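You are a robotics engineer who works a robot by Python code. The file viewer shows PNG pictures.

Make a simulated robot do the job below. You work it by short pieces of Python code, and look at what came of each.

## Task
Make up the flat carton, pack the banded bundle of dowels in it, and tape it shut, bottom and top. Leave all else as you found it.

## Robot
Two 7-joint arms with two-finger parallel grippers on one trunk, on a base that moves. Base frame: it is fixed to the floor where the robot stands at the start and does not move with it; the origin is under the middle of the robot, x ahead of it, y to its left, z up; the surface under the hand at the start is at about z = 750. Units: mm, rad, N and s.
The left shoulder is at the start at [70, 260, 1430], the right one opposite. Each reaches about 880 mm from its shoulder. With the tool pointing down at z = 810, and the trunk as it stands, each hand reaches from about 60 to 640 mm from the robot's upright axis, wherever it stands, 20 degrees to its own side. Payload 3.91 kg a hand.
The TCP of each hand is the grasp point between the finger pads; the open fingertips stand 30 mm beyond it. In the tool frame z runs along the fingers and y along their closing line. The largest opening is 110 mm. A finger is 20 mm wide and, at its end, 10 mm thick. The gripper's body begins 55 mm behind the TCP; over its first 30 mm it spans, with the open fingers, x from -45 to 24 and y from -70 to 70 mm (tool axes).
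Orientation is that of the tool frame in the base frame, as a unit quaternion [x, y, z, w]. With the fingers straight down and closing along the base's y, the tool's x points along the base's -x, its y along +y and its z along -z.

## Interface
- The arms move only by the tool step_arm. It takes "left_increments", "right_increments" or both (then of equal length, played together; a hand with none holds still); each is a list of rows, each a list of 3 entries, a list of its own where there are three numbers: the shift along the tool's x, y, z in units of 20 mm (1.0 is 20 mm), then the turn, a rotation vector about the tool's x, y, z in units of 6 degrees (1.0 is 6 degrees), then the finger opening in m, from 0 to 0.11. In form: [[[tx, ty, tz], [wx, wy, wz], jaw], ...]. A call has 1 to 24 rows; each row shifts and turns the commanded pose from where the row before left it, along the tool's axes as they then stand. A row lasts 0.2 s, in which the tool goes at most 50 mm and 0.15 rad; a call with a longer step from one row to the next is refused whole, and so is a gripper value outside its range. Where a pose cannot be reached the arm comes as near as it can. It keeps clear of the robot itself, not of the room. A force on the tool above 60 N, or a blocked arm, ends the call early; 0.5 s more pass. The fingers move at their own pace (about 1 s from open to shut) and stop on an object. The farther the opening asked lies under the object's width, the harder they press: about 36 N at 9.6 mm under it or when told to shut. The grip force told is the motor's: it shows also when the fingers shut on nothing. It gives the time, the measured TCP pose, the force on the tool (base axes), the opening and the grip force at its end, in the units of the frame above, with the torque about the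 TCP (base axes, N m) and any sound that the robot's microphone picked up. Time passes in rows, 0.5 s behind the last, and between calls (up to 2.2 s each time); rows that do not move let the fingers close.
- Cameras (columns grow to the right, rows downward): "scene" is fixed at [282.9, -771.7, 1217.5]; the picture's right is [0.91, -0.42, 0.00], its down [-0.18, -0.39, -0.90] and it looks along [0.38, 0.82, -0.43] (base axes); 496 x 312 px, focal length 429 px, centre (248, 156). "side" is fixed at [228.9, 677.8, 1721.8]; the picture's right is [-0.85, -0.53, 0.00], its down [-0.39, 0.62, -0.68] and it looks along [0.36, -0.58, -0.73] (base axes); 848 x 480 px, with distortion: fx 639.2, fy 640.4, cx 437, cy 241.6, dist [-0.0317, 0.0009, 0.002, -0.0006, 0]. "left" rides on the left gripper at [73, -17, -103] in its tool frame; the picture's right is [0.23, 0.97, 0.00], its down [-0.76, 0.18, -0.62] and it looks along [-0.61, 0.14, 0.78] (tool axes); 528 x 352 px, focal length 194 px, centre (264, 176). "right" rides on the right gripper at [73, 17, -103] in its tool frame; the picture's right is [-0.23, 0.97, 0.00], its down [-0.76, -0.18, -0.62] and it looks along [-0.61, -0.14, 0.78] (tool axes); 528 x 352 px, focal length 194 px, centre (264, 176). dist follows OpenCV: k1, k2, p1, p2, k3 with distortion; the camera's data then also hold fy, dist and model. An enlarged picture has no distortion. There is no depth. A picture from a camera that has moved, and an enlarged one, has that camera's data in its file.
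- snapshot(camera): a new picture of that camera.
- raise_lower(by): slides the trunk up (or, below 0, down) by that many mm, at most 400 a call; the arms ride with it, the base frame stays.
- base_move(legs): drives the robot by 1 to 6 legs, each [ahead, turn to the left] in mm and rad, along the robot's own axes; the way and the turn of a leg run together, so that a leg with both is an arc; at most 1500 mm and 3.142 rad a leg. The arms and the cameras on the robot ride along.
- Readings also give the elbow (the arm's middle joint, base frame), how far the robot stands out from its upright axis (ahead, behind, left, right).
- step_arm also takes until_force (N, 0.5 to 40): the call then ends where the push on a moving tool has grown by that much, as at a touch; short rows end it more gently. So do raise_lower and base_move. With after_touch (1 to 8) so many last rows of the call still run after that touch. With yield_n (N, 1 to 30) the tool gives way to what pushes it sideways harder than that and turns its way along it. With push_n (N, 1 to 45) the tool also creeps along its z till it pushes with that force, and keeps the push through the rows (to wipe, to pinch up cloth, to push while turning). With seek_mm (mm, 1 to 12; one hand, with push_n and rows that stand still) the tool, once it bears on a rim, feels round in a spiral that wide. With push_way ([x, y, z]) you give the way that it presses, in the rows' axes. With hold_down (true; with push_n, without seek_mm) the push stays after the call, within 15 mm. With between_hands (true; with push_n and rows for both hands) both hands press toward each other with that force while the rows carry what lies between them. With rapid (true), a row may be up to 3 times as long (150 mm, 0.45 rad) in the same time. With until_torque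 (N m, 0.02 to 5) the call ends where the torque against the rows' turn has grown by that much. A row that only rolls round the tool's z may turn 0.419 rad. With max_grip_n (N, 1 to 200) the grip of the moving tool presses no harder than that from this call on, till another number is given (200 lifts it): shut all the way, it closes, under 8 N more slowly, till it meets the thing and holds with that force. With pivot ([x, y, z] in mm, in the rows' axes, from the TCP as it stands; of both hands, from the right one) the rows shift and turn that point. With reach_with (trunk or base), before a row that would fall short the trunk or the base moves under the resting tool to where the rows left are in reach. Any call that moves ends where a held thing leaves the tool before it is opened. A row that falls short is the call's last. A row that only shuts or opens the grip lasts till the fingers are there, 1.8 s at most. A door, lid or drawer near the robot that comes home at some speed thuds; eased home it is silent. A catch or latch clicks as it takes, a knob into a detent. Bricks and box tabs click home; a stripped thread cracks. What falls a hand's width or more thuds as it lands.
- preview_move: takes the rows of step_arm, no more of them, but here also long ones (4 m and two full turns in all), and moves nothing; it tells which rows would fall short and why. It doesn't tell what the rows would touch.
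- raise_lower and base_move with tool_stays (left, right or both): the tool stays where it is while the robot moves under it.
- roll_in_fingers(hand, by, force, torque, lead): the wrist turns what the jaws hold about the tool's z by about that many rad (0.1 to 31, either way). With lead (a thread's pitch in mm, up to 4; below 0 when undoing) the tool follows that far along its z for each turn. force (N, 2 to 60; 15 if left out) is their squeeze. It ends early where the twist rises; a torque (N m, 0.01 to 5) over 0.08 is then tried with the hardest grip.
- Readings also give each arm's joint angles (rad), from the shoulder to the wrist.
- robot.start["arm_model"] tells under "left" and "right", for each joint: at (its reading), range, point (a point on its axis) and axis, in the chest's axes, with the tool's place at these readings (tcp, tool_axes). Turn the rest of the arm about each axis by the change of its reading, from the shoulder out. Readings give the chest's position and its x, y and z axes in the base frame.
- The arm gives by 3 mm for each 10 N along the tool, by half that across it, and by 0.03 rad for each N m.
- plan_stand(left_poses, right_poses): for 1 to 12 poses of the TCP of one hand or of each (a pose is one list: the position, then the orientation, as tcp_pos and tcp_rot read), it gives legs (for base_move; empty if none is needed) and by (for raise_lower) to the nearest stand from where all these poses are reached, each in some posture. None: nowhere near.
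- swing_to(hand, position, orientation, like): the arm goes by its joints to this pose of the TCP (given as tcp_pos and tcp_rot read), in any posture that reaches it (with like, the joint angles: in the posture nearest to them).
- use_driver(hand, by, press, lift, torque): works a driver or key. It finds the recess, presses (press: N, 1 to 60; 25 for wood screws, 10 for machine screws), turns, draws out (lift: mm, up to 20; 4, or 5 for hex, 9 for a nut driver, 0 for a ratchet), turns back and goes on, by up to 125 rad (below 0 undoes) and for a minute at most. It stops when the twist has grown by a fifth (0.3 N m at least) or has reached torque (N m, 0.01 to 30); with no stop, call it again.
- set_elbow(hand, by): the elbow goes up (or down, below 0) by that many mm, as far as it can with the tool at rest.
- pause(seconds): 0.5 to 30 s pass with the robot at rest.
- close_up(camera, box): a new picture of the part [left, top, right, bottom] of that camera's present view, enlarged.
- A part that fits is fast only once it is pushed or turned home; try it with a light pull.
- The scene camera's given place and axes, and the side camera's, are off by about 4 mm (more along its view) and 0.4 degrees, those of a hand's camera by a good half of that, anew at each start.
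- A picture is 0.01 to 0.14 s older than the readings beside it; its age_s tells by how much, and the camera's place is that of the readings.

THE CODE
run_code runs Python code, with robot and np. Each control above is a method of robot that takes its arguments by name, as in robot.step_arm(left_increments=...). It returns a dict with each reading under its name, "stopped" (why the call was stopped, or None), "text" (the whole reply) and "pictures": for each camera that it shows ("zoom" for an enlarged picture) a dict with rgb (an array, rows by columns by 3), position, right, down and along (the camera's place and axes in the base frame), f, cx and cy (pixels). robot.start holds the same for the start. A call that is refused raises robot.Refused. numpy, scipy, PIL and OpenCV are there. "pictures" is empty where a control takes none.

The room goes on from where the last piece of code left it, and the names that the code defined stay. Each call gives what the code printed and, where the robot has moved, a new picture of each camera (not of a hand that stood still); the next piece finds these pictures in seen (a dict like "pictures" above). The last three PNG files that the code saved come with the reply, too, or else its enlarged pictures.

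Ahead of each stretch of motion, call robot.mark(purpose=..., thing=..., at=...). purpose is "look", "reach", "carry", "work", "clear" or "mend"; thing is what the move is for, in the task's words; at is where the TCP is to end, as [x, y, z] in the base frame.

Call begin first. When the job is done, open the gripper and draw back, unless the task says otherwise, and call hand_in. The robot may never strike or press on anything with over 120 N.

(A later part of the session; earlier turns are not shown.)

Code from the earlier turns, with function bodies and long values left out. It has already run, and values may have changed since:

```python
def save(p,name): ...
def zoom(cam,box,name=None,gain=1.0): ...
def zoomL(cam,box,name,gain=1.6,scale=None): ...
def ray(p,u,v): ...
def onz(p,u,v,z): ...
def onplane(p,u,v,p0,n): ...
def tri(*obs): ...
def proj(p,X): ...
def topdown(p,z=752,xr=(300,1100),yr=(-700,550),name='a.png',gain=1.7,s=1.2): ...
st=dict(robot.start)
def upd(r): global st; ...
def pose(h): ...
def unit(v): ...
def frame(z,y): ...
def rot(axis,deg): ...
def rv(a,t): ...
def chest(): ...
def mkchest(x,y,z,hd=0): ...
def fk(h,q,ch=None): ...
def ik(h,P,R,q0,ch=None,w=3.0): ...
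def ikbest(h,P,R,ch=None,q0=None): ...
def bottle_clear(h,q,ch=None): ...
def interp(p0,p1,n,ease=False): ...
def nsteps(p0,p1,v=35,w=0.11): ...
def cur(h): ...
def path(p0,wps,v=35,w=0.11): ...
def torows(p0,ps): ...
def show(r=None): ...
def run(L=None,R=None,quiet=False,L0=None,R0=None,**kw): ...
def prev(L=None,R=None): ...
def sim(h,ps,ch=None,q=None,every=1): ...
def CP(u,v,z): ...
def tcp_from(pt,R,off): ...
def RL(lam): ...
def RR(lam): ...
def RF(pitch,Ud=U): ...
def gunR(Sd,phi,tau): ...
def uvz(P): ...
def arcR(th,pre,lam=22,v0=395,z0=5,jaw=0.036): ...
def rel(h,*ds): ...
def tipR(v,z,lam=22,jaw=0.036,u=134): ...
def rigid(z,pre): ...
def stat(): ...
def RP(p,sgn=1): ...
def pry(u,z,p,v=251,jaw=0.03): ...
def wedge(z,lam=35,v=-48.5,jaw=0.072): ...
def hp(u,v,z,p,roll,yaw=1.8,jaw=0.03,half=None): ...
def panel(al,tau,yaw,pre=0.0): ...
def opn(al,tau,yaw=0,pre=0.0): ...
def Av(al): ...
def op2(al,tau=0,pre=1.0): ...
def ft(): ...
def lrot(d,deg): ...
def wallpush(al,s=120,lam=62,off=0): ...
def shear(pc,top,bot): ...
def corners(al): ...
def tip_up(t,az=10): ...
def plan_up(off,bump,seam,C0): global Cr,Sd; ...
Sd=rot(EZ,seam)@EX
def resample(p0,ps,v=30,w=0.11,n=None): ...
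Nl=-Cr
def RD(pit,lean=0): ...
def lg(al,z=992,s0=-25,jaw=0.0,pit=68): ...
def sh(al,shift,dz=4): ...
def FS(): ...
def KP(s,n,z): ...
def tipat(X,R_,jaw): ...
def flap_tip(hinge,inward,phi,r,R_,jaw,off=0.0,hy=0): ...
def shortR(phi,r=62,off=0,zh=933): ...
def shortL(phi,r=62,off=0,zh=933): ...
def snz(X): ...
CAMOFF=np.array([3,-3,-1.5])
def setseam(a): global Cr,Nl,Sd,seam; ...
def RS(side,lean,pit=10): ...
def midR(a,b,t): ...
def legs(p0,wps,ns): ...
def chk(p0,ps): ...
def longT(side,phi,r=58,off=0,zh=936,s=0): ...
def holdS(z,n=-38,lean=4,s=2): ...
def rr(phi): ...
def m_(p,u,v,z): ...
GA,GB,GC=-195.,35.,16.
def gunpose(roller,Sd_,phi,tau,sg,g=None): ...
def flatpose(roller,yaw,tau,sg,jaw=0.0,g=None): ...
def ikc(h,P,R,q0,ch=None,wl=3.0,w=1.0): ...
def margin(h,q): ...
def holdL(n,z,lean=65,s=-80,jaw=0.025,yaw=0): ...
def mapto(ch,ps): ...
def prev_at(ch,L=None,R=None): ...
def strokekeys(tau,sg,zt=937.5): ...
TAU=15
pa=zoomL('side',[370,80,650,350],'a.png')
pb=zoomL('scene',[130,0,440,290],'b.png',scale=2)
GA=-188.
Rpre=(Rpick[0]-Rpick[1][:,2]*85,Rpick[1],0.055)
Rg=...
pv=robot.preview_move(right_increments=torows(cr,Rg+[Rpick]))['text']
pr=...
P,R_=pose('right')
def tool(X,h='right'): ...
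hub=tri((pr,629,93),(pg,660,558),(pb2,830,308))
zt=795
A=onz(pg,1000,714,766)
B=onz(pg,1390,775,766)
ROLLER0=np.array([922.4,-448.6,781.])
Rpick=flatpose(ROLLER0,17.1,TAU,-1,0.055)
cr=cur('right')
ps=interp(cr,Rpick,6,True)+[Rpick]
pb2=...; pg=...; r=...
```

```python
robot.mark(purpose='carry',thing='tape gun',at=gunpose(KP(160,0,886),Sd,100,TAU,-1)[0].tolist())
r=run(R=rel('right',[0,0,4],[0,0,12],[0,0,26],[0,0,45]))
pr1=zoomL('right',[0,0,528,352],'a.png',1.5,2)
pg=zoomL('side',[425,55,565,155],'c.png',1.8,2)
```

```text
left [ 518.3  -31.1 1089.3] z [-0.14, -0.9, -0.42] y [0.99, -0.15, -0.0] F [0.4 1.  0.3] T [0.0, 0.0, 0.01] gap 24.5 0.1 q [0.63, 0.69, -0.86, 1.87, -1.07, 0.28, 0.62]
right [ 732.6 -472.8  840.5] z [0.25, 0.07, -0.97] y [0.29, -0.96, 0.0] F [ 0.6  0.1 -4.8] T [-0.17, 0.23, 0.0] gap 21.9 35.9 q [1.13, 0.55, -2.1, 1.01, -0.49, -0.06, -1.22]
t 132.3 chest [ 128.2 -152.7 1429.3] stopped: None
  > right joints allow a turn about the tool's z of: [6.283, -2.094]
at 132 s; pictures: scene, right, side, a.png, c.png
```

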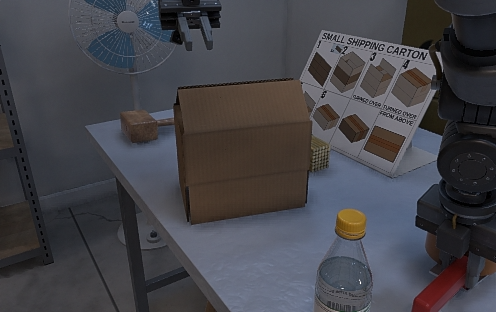

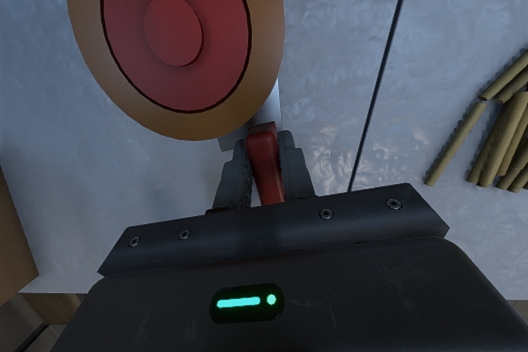

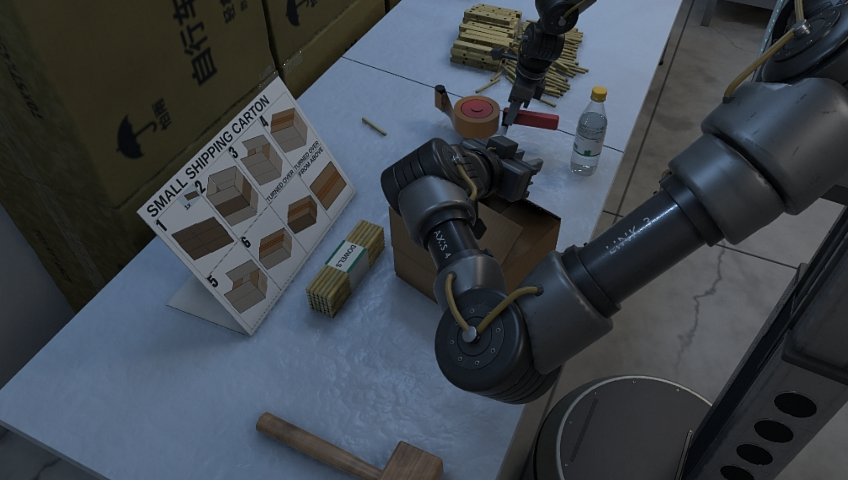

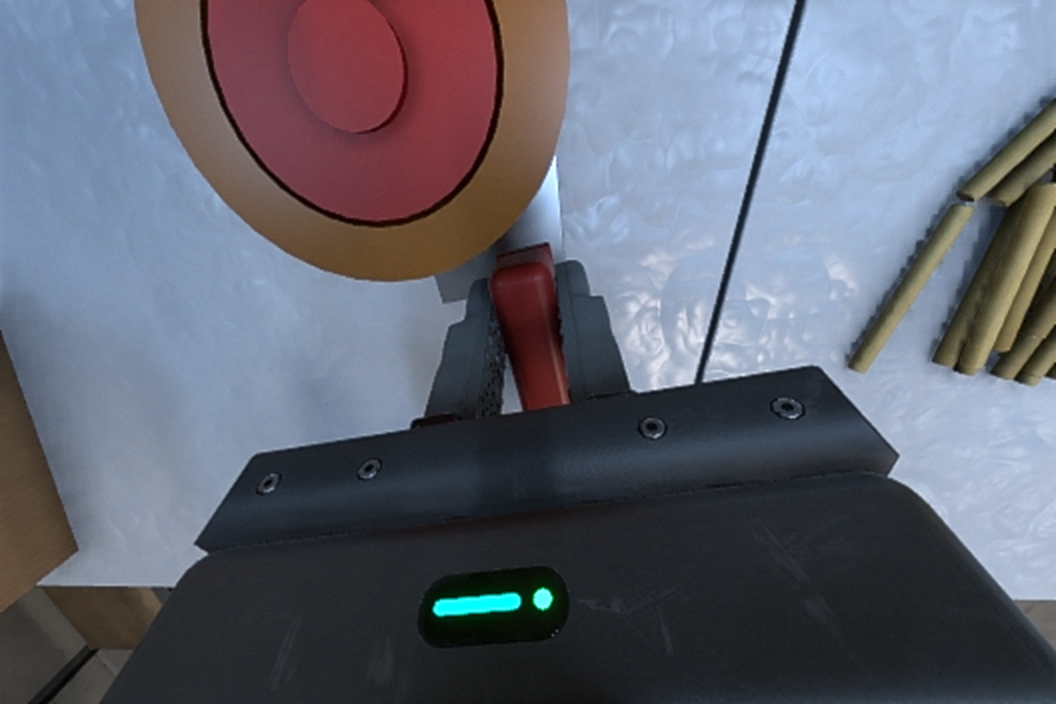

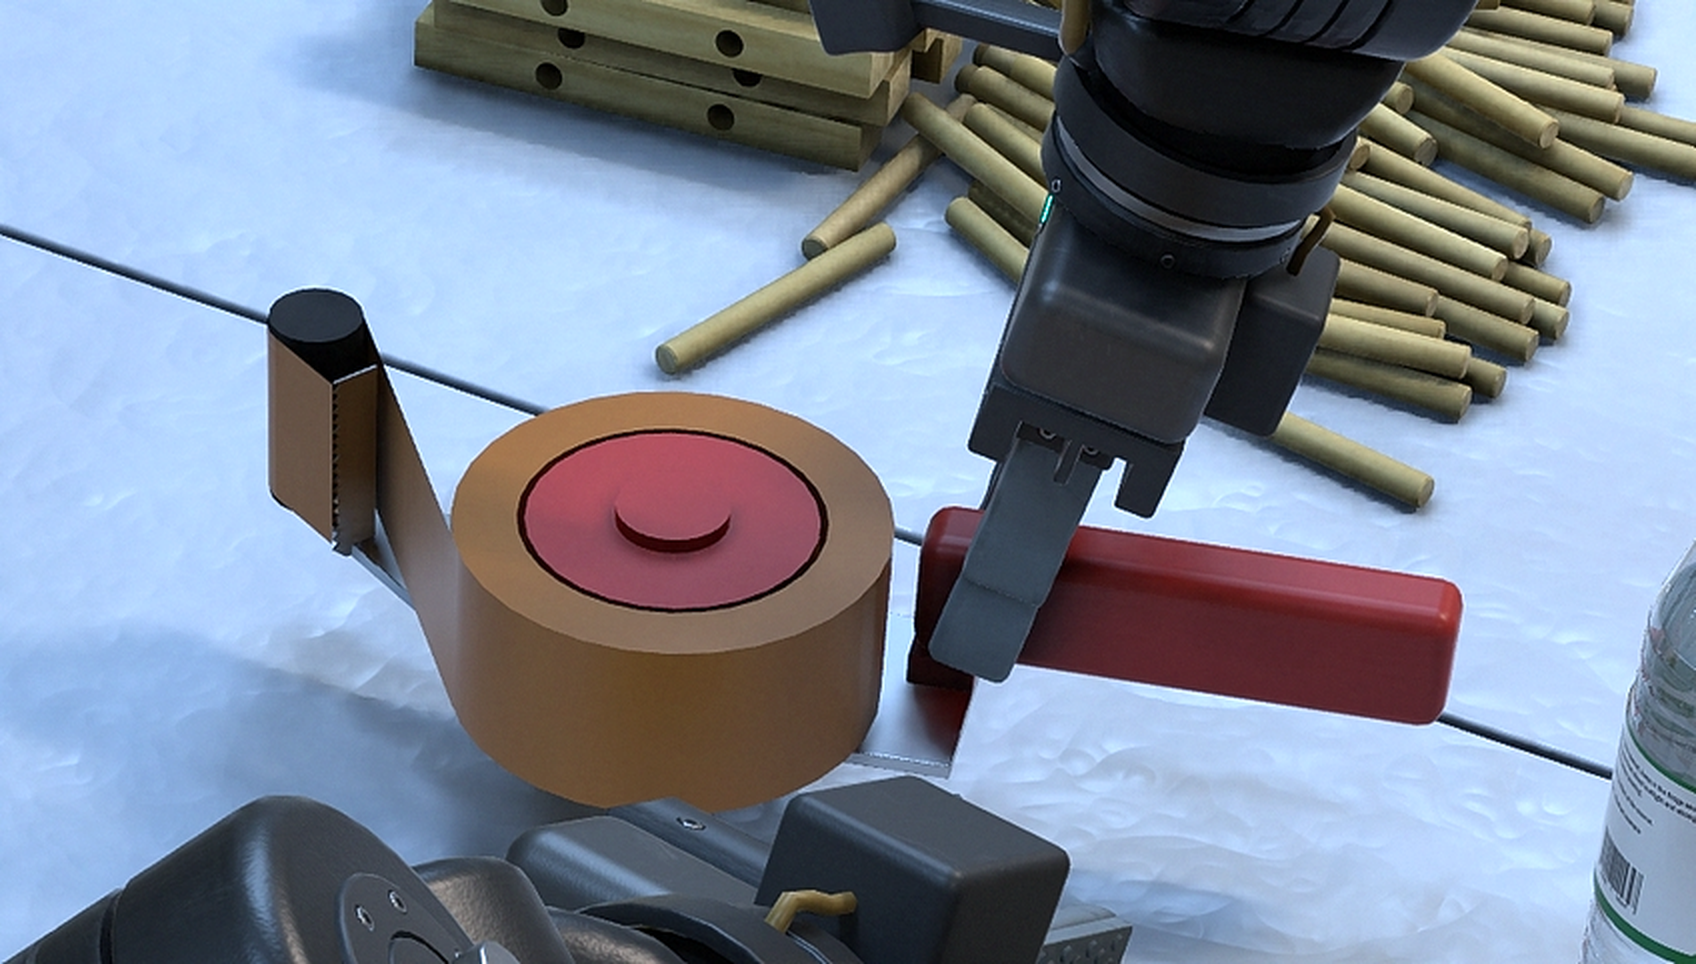

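```python
for nm,o in [('R far tip',((pa,290,127),(pb,569,172))),('R near tip',((pa,513,248),(pb,307,191))),('L far tip',((pa,254,154),(pb,553,168)))]:
    X,e=tri(*o); print(nm,snz(X-CAMOFF),e)
print(m_(pb,336,482,750),m_(pb,581,444,750),m_(pa,208,226,936),m_(pa,392,463,750))
def gunpts(P,R_,g=None):
    ga,gb,gc=g or (GA,GB,GC); ta=np.radians(TAU)
    b=-R_[:,1]; a=np.sin(ta)*R_[:,2]+np.cos(ta)*R_[:,0]; c=np.cross(a,b)
    ro=np.array(P)-ga*a-gb*b-gc*c
    return dict(roller=ro,roll=ro-107*a+65*b,blade=ro-12*a+28*b,tail=ro-294*a+35*b,a=a,b=b,c=c)
print(gunpts(*Rpick[:2]))
cr=cur('right'); G0=gunpose(KP(162,0,890),Sd,100,TAU,-1)
wp=[(np.array([735,-450,910.]),midR(cr[1],G0[1],0.12),0.),(np.array([770,-320,1030.]),midR(cr[1],G0[1],0.55),0.),(np.array([805,-190,1068.]),midR(cr[1],G0[1],0.9),0.),G0]
Rcar=resample(cr,legs(cr,wp,[4,8,8,4]),v=30,w=0.11)
print(len(Rcar)); 
for p in Rcar[::2]:
    g=gunpts(*p[:2]); print(np.round(g['roller']),np.round(snz(g['roller'])),np.round(g['roll']),np.round(g['tail']))
sim('right',Rcar,every=5)
cl=cur('left'); Lpre=holdL(-30,1010,lean=80)
Lps=interp(cl,Lpre,len(Rcar),True)
sim('left',Lps+[holdL(-14,937,lean=80),holdL(52,937,lean=80)],every=12)
prev(L=Lps+[holdL(-14,937,lean=80)],R=Rcar)
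```

```text
R far tip [ 111.7  -24.4 1000. ] [1.7, 1.7]
R near tip [-135.3  -29.4  997.3] [14.4, 14.4]
L far tip [117.4  23.7 991.5] [2.8, 2.8]
(array([ 466.1, -102.3,  750. ]), array([-121.1,  -76.2,  750. ])) (array([ 696.9, -139. ,  750. ]), array([112.5, -81.2, 750. ])) (array([734.7,  24.9, 936. ]), array([127.7,  86.3, 936. ])) (array([492.9,  59.6, 750. ]), array([-116.6,   87.8,  750. ]))
{'roller': array([ 922.4, -448.6,  781. ]), 'roll': array([ 801. , -417.9,  781. ]), 'blade': array([ 902.7, -425.4,  781. ]), 'tail': array([ 631.1, -501.6,  781. ]), 'a': array([1. , 0.3, 0. ]), 'b': array([-0.3,  1. , -0. ]), 'c': array([-0., -0.,  1.])}
24
[ 923. -456.  838.] [ 380. -364.  838.] [ 805. -416.  847.] [ 629. -488.  856.]
[ 920. -461.  860.] [ 377. -370.  860.] [ 811. -407.  889.] [ 629. -454.  915.]
[ 915. -454.  859.] [ 371. -364.  859.] [ 819. -389.  907.] [ 637. -413.  954.]
[ 904. -442.  858.] [ 359. -354.  858.] [ 826. -370.  924.] [ 650. -374.  993.]
[ 888. -426.  858.] [ 340. -339.  858.] [ 830. -350.  940.] [ 665. -337. 1033.]
[ 868. -403.  862.] [ 318. -319.  862.] [ 833. -330.  957.] [ 684. -303. 1072.]
[ 846. -373.  865.] [ 292. -293.  865.] [ 834. -306.  970.] [ 707. -272. 1106.]
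[ 823. -333.  862.] [ 264. -256.  862.] [ 835. -275.  973.] [ 732. -238. 1127.]
[ 801. -287.  863.] [ 236. -213.  863.] [ 835. -243.  976.] [ 758. -209. 1146.]
[ 781. -236.  871.] [ 209. -166.  871.] [ 834. -209.  981.] [ 785. -182. 1162.]
[ 765. -178.  881.] [ 185. -110.  881.] [ 834. -169.  985.] [ 811. -153. 1172.]
[ 759. -103.  886.] [169. -37. 886.] [ 837. -107.  984.] [ 832. -102. 1173.]
r 0 [ 733.5 -464.5  865.8] err 0.0 [1.18, 0.56, -2.06, 1.05, -0.59, -0.01, -1.13] elb [ 530.  -565.9 1287.8] bottle 100
r 5 [ 746.6 -406.9  949.8] err 0.0 [1.29, 0.49, -1.92, 0.91, -0.92, 0.38, -0.81] elb [ 555.9 -536.4 1321.7] bottle 147
r 10 [ 764.4 -340.8 1010.8] err 0.0 [1.32, 0.31, -1.93, 0.55, -1.06, 0.87, -0.52] elb [ 575.8 -469.8 1327.6] bottle 177
r 15 [ 785.  -264.3 1046.3] err 0.0 [1.28, 0.17, -1.91, 0.32, -0.92, 1.2, 0.0] elb [ 575.5 -420.1 1309.9] bottle 214
r 20 [ 807.  -177.6 1068.1] err 0.0 [1.2, 0.03, -1.57, 0.12, -0.87, 1.17, 0.39] elb [ 566.5 -365.4 1291.1] bottle 258
r 23 [ 821.3  -90.2 1069.1] err 0.1 [1.14, -0.07, -1.46, 0.14, -0.56, 1.03, 0.8] elb [ 553.6 -327.2 1276.8] bottle 271
l 0 [ 518.3  -31.2 1087.8] err 0.0 [0.63, 0.69, -0.86, 1.86, -1.07, 0.29, 0.61] elb [ 360.4  348.  1193. ] bottle 453
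l 12 [ 517.6  -33.  1053.6] err 0.0 [0.55, 0.66, -0.88, 1.71, -1.0, 0.42, 0.44] elb [ 344.9  337.8 1172.6] bottle 443
l 24 [519.1 -18.7 951.6] err 0.1 [0.57, 0.56, -1.09, 1.23, -0.97, 0.72, 0.07] elb [ 359.2  302.  1153.8] bottle 433
l 25 [528.1  46.7 951.6] err 0.0 [0.65, 0.63, -1.2, 1.11, -1.02, 0.9, -0.03] elb [ 371.4  324.2 1179.5] bottle 498
every row is in reach
at 132 s; pictures: scene, side
```

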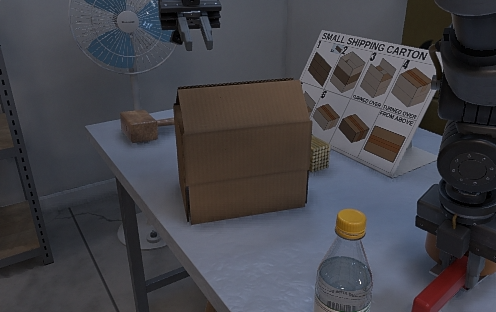

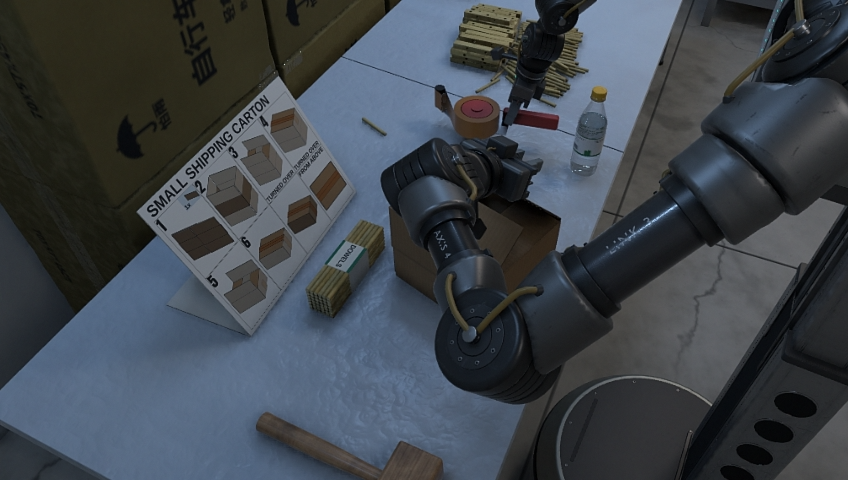

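```python
cr=cur('right'); G0=gunpose(KP(153,2,890),Sd,95,TAU,-1)
wp=[(np.array([733,-450,910.]),midR(cr[1],G0[1],0.12),0.),(np.array([755,-320,1030.]),midR(cr[1],G0[1],0.55),0.),(np.array([782,-190,1068.]),midR(cr[1],G0[1],0.9),0.),G0]
Rcar=resample(cr,legs(cr,wp,[4,8,8,4]),n=23)
Rcar=Rcar[:-1]+interp(Rcar[-2],G0,2)
chk(cr,Rcar); print([np.round(snz(gunpts(*p[:2])['roller'])).tolist() for p in Rcar[-8:]])
cl=cur('left'); Lpre=holdL(-32,1006,lean=80)
def pressL(th,n0=5,zh=936): 
    t=np.radians(th); return holdL(n0-86+86*np.cos(t)-np.interp(th,[0,45],[15,11]),zh+1+86*np.sin(t),lean=80)
Lps=interp(cl,Lpre,10,True)+[pressL(t) for t in [45,41,37,33,29,25,21,17,13,9,6,3,1,0]]
chk(cl,Lps)
robot.mark(purpose='carry',thing='tape gun',at=G0[0].tolist())
r=run(L=Lps,R=Rcar)
print(Lps[-1][0],G0[0])
pa=zoomL('side',[340,60,640,350],'a.png',1.7,2)
pb=zoomL('scene',[150,20,420,240],'b.png',1.7,3)
```

```text
max step 30 mm 0.112 rad
[[216.0, -192.0, 866.0], [202.0, -167.0, 870.0], [188.0, -141.0, 875.0], [177.0, -109.0, 879.0], [169.0, -72.0, 882.0], [161.0, -35.0, 886.0], [157.0, -17.0, 888.0], [153.0, 2.0, 890.0]]
max step 9 mm 0.032 rad
left [520.1 -14.4 954. ] z [-0.13, -0.98, -0.17] y [0.99, -0.14, 0.0] F [ 0.4 -1.2  9.1] T [0.01, 0.11, -0.09] gap 24.5 0.1 q [0.56, 0.56, -1.07, 1.22, -1.0, 0.72, 0.06]
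right [ 796.2  -84.7 1073.3] z [0.11, 0.96, -0.26] y [-0.99, 0.14, 0.08] F [ 0.3  0.1 -4.2] T [-0.05, 0.07, -0.02] gap 21.9 36.5 q [1.02, 0.08, -0.92, 0.53, -0.92, 0.51, 0.36]
t 137.5 chest [ 126.1 -151.6 1427.5] stopped: None
  > left joints allow a turn about the tool's z of: [4.189, -3.142]
  > right joints allow a turn about the tool's z of: [2.793, -5.236]
[519.7 -14.7 951.6] [ 797.   -84.9 1074.2]
at 137 s; pictures: scene, right, left, side, a.png, b.png
```

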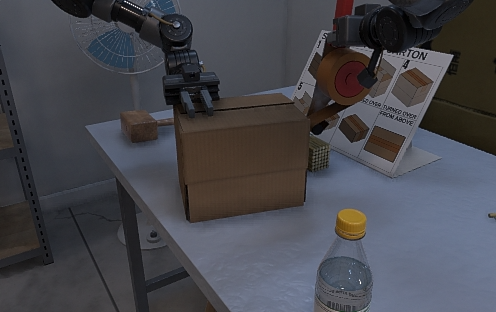

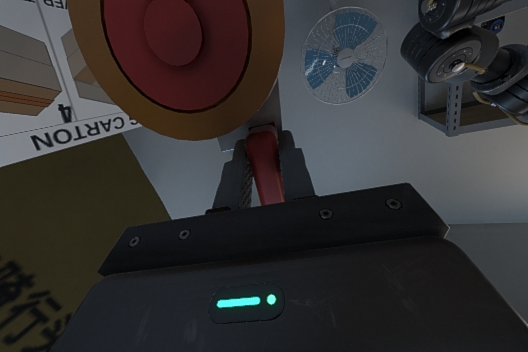

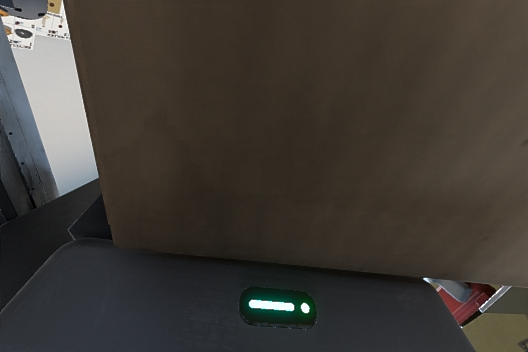

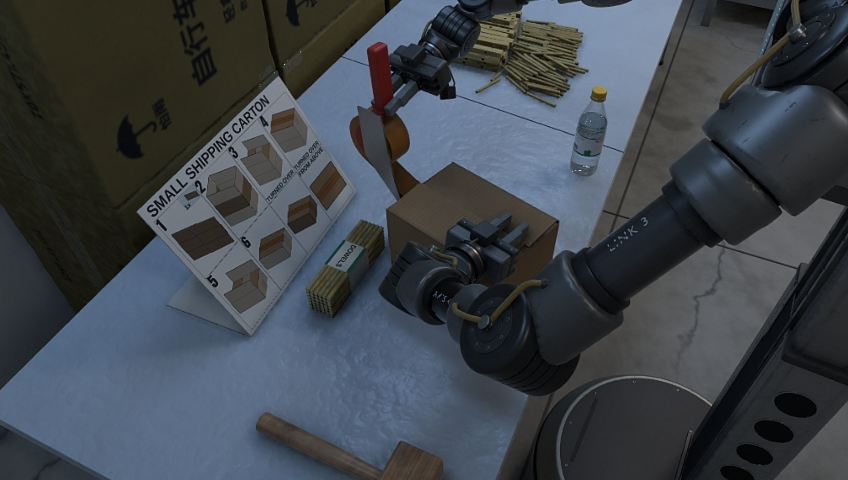

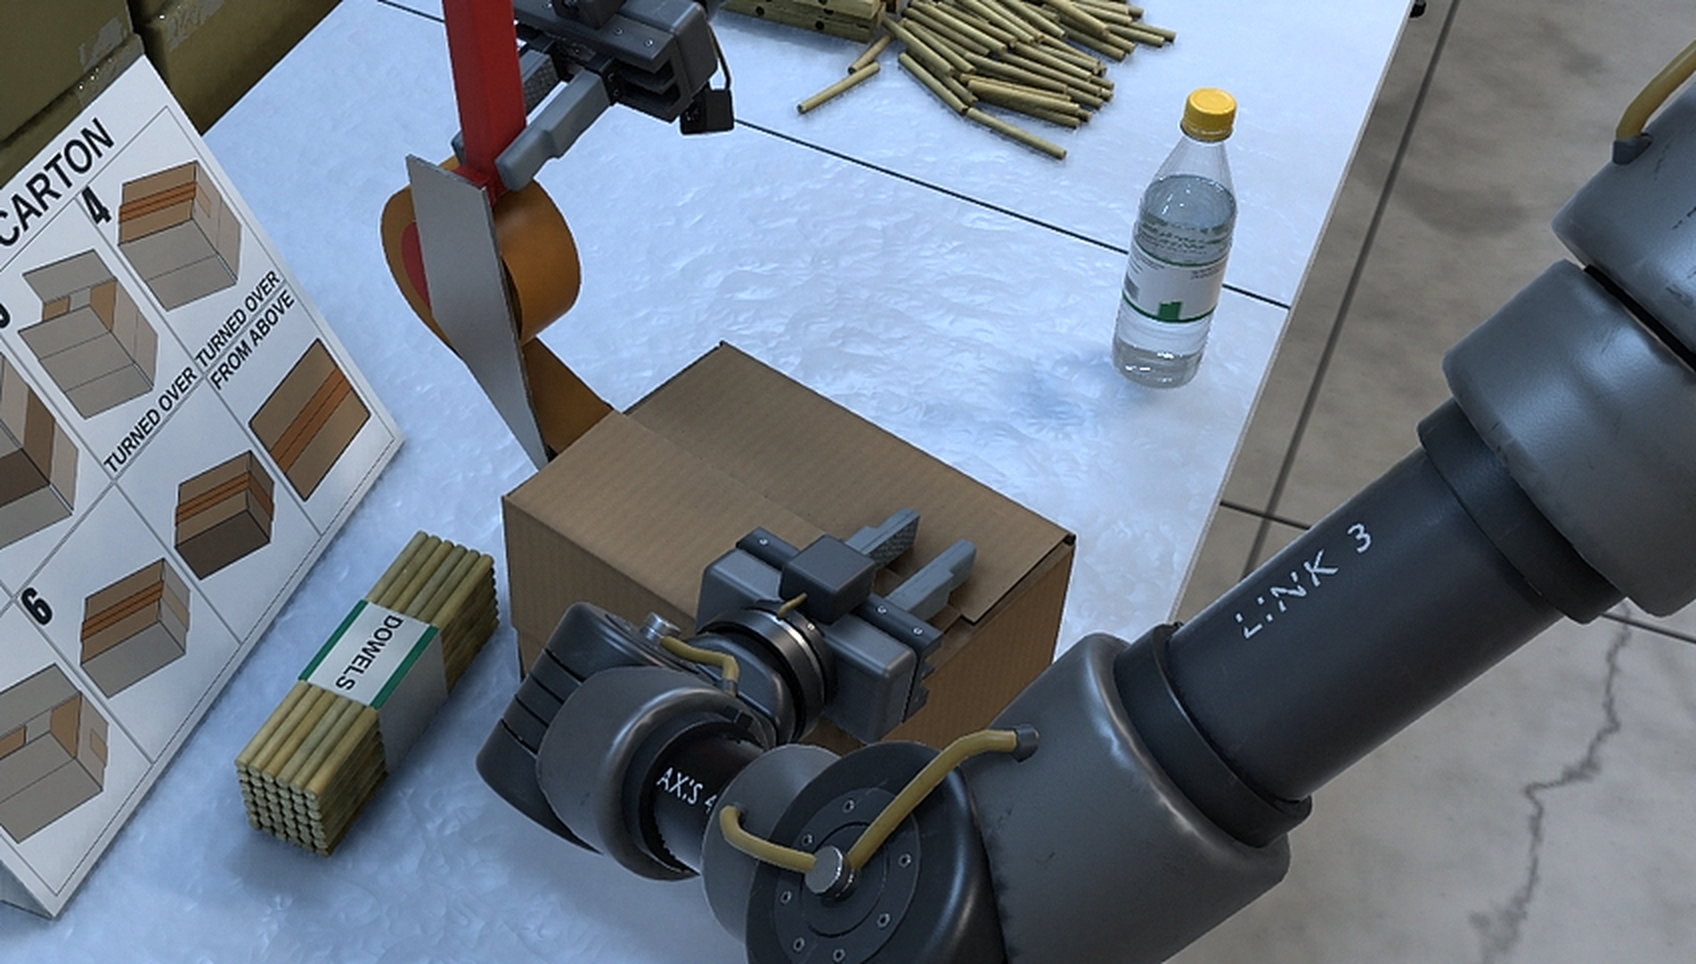

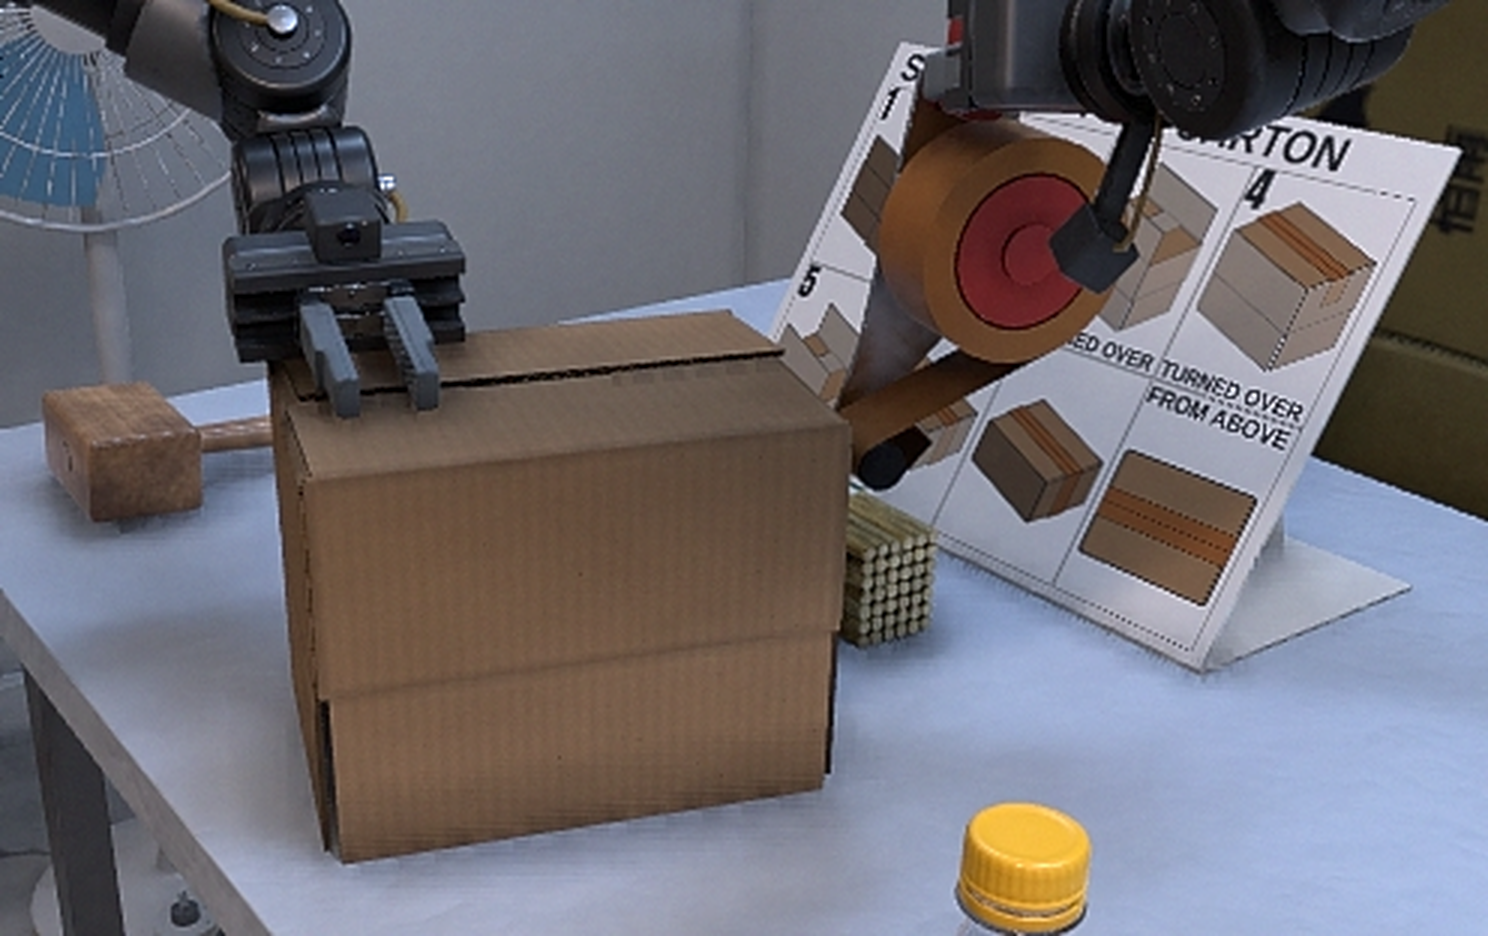

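```python
lH=Lps[-1]
def T_(nm,*o):
    X,e=tri(*o); print(nm,np.round(X-CAMOFF,1),snz(X-CAMOFF),e); return X-CAMOFF
T_('far right',(pa,724,342),(pb,848,423))
T_('near right',(pa,1074,540),(pb,307,480))
T_('far left',(pa,505,496),(pb,731,311))
T_('Lflap far tip',(pa,613,410),(pb,783,349))
T_('Rflap near tip',(pa,975,622),(pb,287,403))
for nm,u,v,z in [('far right',724,342,936),('near right',1074,540,936),('far left',504,496,936),('Ltip',613,410,944),('Rnear tip',975,622,940),('R far tip',624,413,940)]: print('side',nm,m_(pa,u,v,z)[1])
for nm,u,v,z in [('bot near',343,862,750),('bot far',822,787,750)]: print('scene',nm,m_(pb,u,v,z)[1])
g=gunpts(*pose('right')); print('model roller',snz(g['roller']))
X=onplane(pb,881,466,g['roller']+CAMOFF+25*g['c'],g['c'])-CAMOFF; print('roller end seen',snz(X))
X=onplane(pb,1032,253,g['roller']+CAMOFF+29*g['c'],g['c'])-CAMOFF; print('hub seen',snz(X),snz(g['roll']))
for ab,uv in [((-184,22.7),(483,187)),((-184,78),(407,156))]:
    Xm=g['roller']+ab[0]*g['a']+ab[1]*g['b']-31*g['c']; print('plate corner model',snz(Xm),proj(pa,Xm+CAMOFF),'seen',m_(pa,*uv,Xm[2])[1])
P,R_=pose('left')
for sy,o in [(1,((pa,915,512),(pb,428,375))),(-1,((pa,970,543),(pb,346,383)))]:
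    T_('ltip top',*o); print('   model',snz(P+R_@np.array([-9,sy*16.5,29])))
```

```text
far right [ 697.2 -135.7  938.8] [112.3 -77.9 938.8] [1.3, 1.3]
near right [461.9 -98.  936.8] [-126.   -72.5  936.8] [1.0, 1.0]
far left [732.1  34.3 937.3] [123.8  95.3 937.3] [1.0, 1.0]
Lflap far tip [715.8 -47.6 943.9] [118.8  11.9 943.9] [1.6, 1.6]
Rflap near tip [478.4 -14.5 940.1] [-120.9   12.4  940.1] [0.5, 0.5]
side far right [115.9 -81.4 936. ]
side near right [-126.7  -72.9  936. ]
side far left [126.5  94.1 936. ]
side Ltip [120.7  11.  944. ]
side Rnear tip [-121.5   12.6  940. ]
side R far tip [117.4   5.6 940. ]
scene bot near [-120.9  -71.2  750. ]
scene bot far [111.5 -75.2 750. ]
model roller [153.5   1.6 888.7]
roller end seen [156.2 -23.4 891.6]
hub seen [223.5 -27.3 991.7] [226.9   1.7 990.1]
plate corner model [ 191.1   33.1 1070.1] [477.7 191.4] seen [ 191.6   28.5 1070.1]
plate corner model [ 246.2   32.9 1065.7] [402.9 158.7] seen [ 246.3   29.7 1065.7]
ltip top [532.9 -52.1 957.5] [-61.9 -17.4 957.5] [0.2, 0.2]
   model [-63.1 -11.9 958. ]
ltip top [497.9 -46.5 957.5] [-97.2 -16.6 957.5] [0.9, 0.9]
   model [-96.1 -11.9 957.9]
at 137 s; pictures: none, as the robot has not moved
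```

```python
CAMOFF=CAMOFF-4.3*Nl; print(CAMOFF)
Cc=KP(-0.5,15.2,0); setseam(-9.55); print(Cc)
def G(s,z,phi,n=0): return gunpose(KP(s,n,z),Sd,phi,TAU,-1)
def gstate():
    g=gunpts(*pose('right')); F=np.array(st['right_force'])+np.array([0,0,4.5]); FL=np.array(st['left_force'])
    print('roller',snz(g['roller']),'phi %.1f'%np.degrees(np.arctan2(-g['a'][2],g['a']@Sd)),'c',np.round([g['c']@Sd,g['c'][2]],3),'F(s,n,z)',np.array([F@Sd,F@Nl,F[2]]),'Tc %.2f'%(np.array(st['right_wrist_torque'])@g['c']),'gap',st['right_finger_gap'],'| left F',np.array([FL@Sd,FL@Nl,FL[2]]),snz(pose('left')[0]))
gstate()
cr=cur('right'); g1=G(130.5,886,96)
robot.mark(purpose='work',thing='tape on the carton bottom',at=g1[0].tolist())
lH2=(lH[0]+np.array([0,0,-4.]),lH[1],lH[2])
r=run(L=interp(lH,lH2,3),L0=lH,R=legs(cr,[G(141,886,96),g1],[3,4])+[g1],quiet=True); gstate(); show(r)
pb=zoomL('scene',[260,60,380,170],'b.png',1.9,2)
pa=zoomL('side',[340,100,560,270],'a.png',1.7,1)
```

```text
[ 2.4 -7.3 -1.5]
[598.1 -28.2   0. ]
roller [154.4  -8.9 888.7] phi 94.6 c [0. 0.] F(s,n,z) [0.3 0.1 0.3] Tc -0.06 gap 21.9 | left F [ 0.6 -1.1  9.1] [-79.2   0.6 954. ]
roller [131.7   0.4 887.6] phi 95.8 c [ 0. -0.] F(s,n,z) [ 1.2 -1.2  0.5] Tc 0.20 gap 21.9 | left F [-2.5 -1.  20.8] [-79.5  -0.2 953. ]
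left [519.6 -15.2 953. ] z [-0.14, -0.98, -0.17] y [0.99, -0.14, 0.0] F [-2.6 -0.6 20.8] T [0.11, 0.06, 0.11] gap 24.5 0.1 q [0.56, 0.56, -1.08, 1.21, -1.0, 0.73, 0.05]
right [ 778.4  -75.4 1071. ] z [0.13, 0.96, -0.25] y [-0.98, 0.16, 0.1] F [ 1.  -1.4 -4. ] T [-0.12, -0.18, -0.02] gap 21.9 35.9 q [0.92, 0.11, -0.8, 0.72, -0.91, 0.36, 0.4]
t 140.1 chest [ 125.1 -153.  1428.9] stopped: None
  > left joints allow a turn about the tool's z of: [4.189, -3.142]
  > right joints allow a turn about the tool's z of: [3.316, -4.887]
at 140 s; pictures: scene, right, side, b.png, a.png
```

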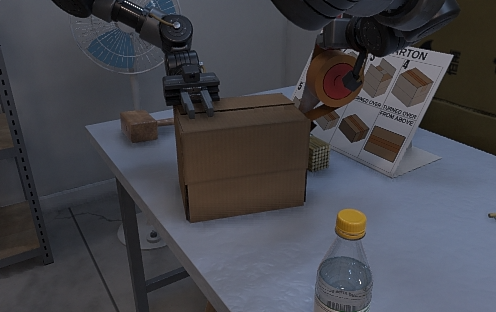

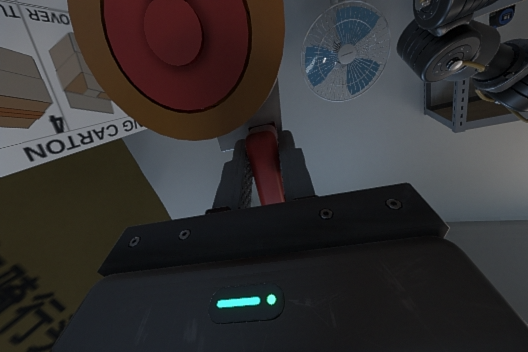

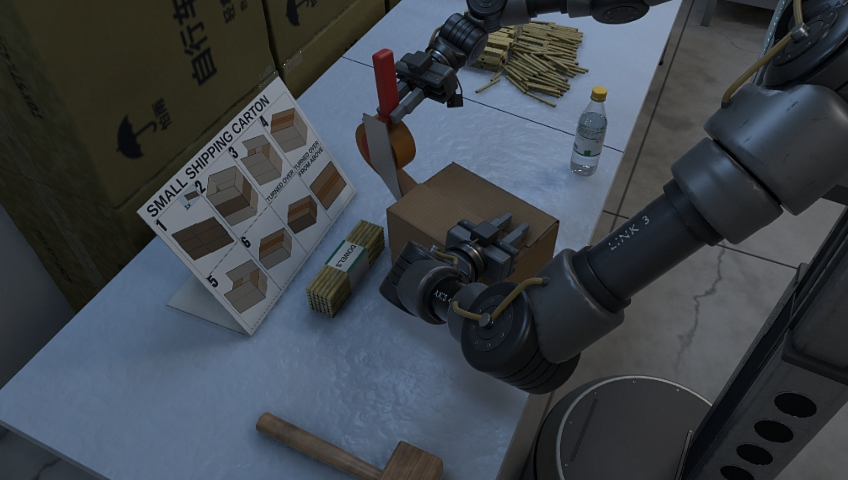

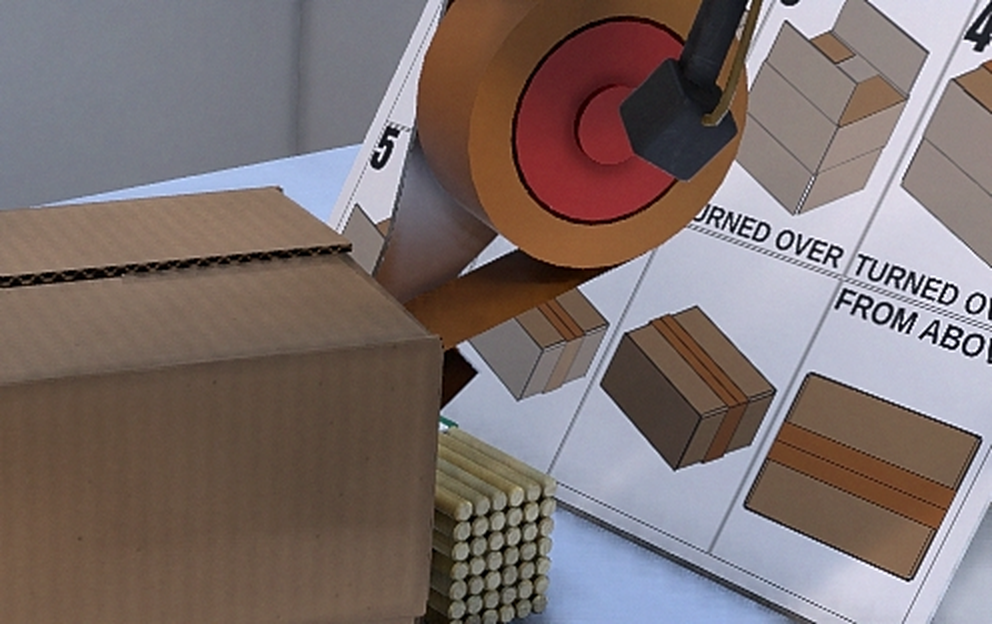

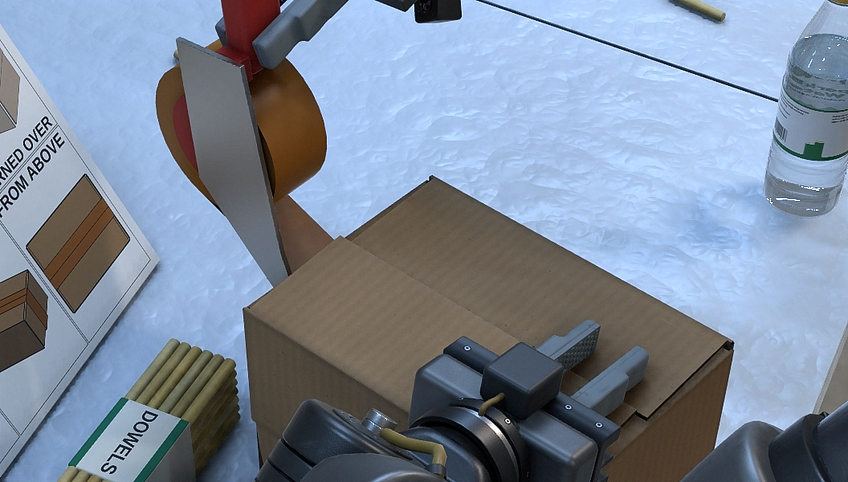

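```python
g2=G(125.5,886,96)
r=run(R=interp(g1,g2,2),R0=g1,quiet=True); gstate()
g3=G(125.5,925,95)
r=run(R=interp(g2,g3,6),R0=g2,quiet=True); gstate(); show(r)
pb=zoomL('scene',[260,50,380,160],'b.png',1.9,2)
pa=zoomL('side',[340,90,560,260],'a.png',1.7,1)
pr=zoomL('right',[0,0,528,352],'c.png',1.5,2)
```

```text
roller [131.   -0.3 885.7] phi 95.0 c [ 0. -0.] F(s,n,z) [ 3.5 -0.5  0.8] Tc 0.60 gap 21.9 | left F [-2.5 -0.7 19.3] [-79.5  -0.2 952.9]
roller [130.7   0.  923.9] phi 94.1 c [-0. -0.] F(s,n,z) [ 4.2 -0.3  0.3] Tc 0.60 gap 21.9 | left F [-1.1 -0.5 20.2] [-79.6  -0.1 952.9]
left [519.6 -15.1 952.9] z [-0.14, -0.98, -0.17] y [0.99, -0.14, 0.0] F [-1.2 -0.3 20.2] T [0.1, 0.11, 0.04] gap 24.5 0.1 q [0.56, 0.56, -1.08, 1.21, -1.0, 0.73, 0.05]
right [ 771.9  -74.  1108.9] z [0.14, 0.96, -0.26] y [-0.98, 0.17, 0.07] F [ 4.1 -1.  -4.2] T [-0.23, -0.57, -0.12] gap 21.9 36.4 q [0.87, 0.16, -0.72, 0.96, -0.92, 0.2, 0.49]
t 142.4 chest [ 125.5 -152.9 1428.9] stopped: None
  > right joints allow a turn about the tool's z of: [3.316, -4.887]
  > heard: rip
at 142 s; pictures: scene, right, side, b.png, a.png, c.png
```

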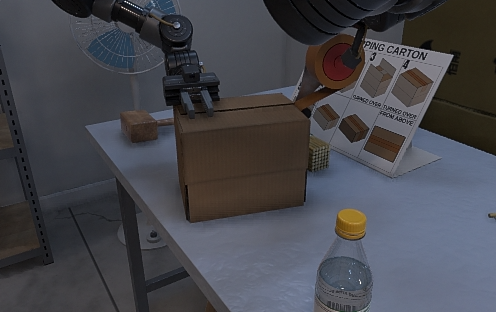

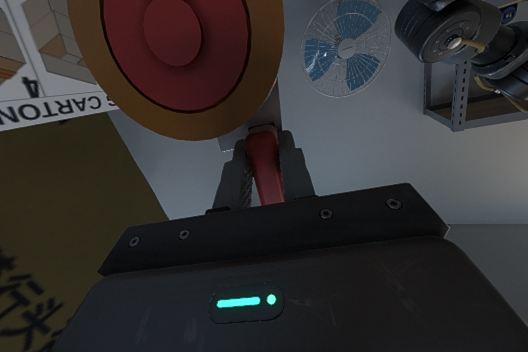

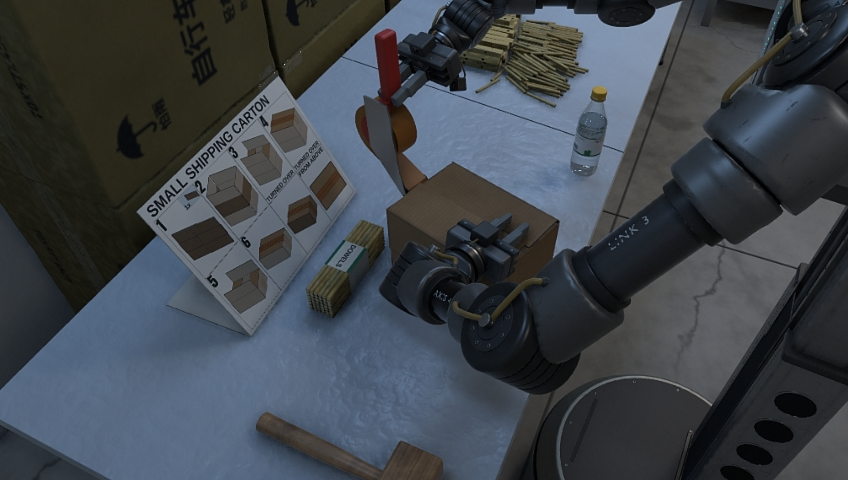

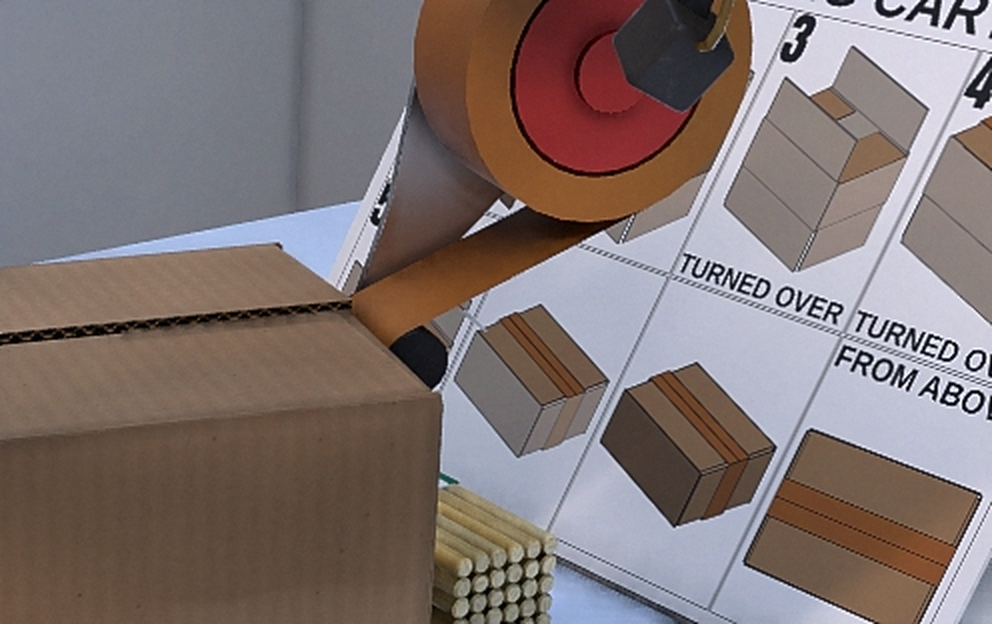

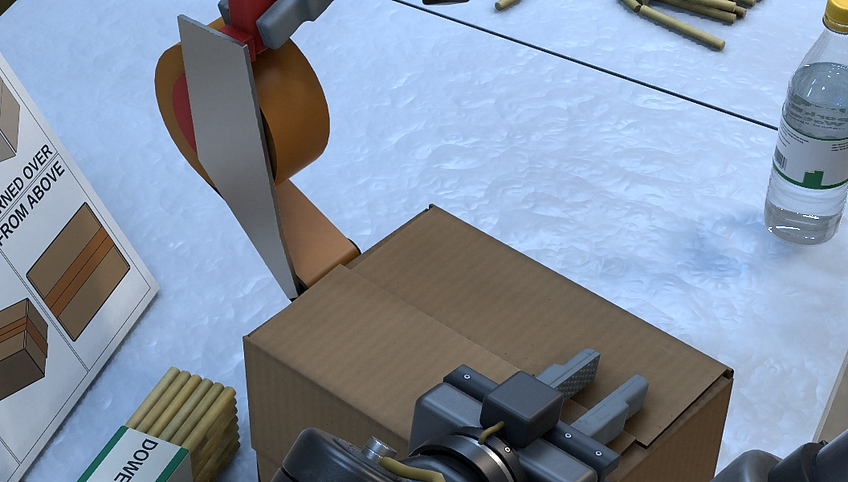

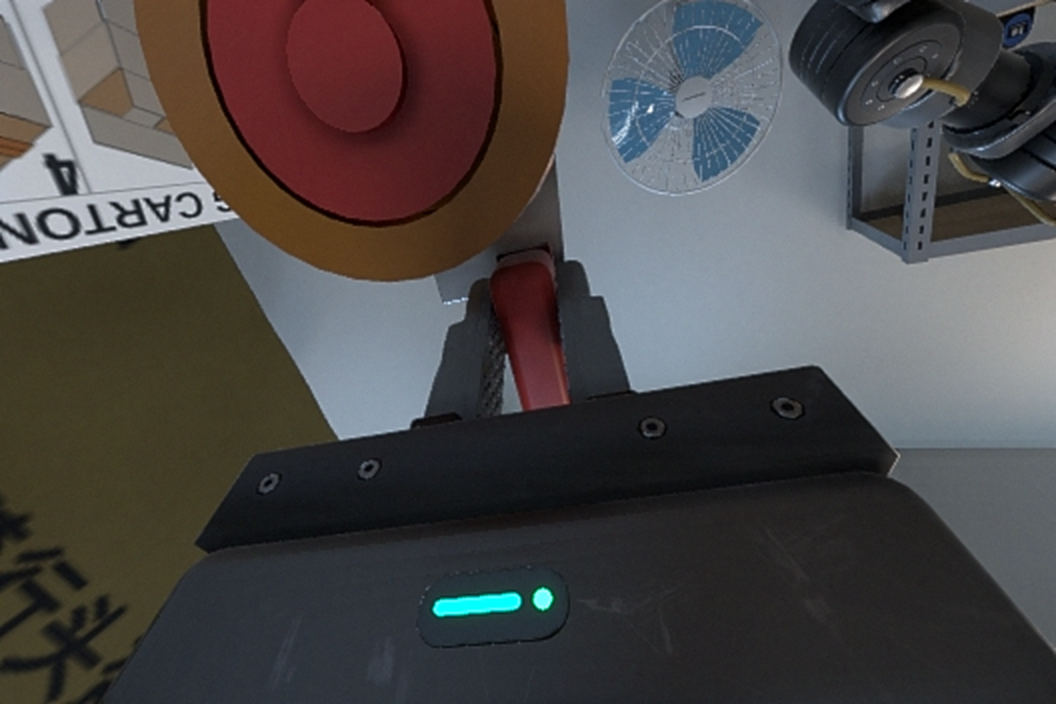

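```python
keys=[(125.5,933,91),(123.5,939,84),(121,942.5,76),(118,945,67),(114,947,59),(107,948,52),(95,948,47),(78,947.5,45)]
ps=resample(g3,legs(g3,[G(*k) for k in keys],[3]*8),v=16,w=0.075); print(len(ps)); chk(g3,ps)
r=run(R=ps,R0=g3,quiet=True); gstate(); show(r); g4=ps[-1]
pb=zoomL('scene',[220,40,360,160],'b.png',1.9,2)
pa=zoomL('side',[360,90,580,260],'a.png',1.7,2)
```

```text
14
max step 16 mm 0.073 rad
roller [ 79.   -1.9 948.7] phi 45.2 c [ 0. -0.] F(s,n,z) [-0.3 -0.4  4.1] Tc 0.01 gap 21.9 | left F [-0.5  0.7 17.9] [-79.5  -0.  952.8]
left [519.7 -15.  952.8] z [-0.13, -0.98, -0.17] y [0.99, -0.14, 0.01] F [-0.4  0.8 17.9] T [-0.07, 0.07, 0.03] gap 24.2 0.1 q [0.57, 0.55, -1.08, 1.2, -1.0, 0.74, 0.04]
right [ 566.8  -41.9 1106.7] z [0.34, 0.92, -0.18] y [-0.7, 0.12, -0.7] F [-0.4 -0.3 -0.4] T [-0.13, 0.01, -0.06] gap 21.9 35.6 q [0.32, 0.27, -0.83, 1.9, -0.44, -0.35, -0.26]
t 145.6 chest [ 124.6 -152.9 1429.1] stopped: None
  > right joints allow a turn about the tool's z of: [3.491, -2.967]
  > heard: rip, rip
at 146 s; pictures: scene, right, side, b.png, a.png
```

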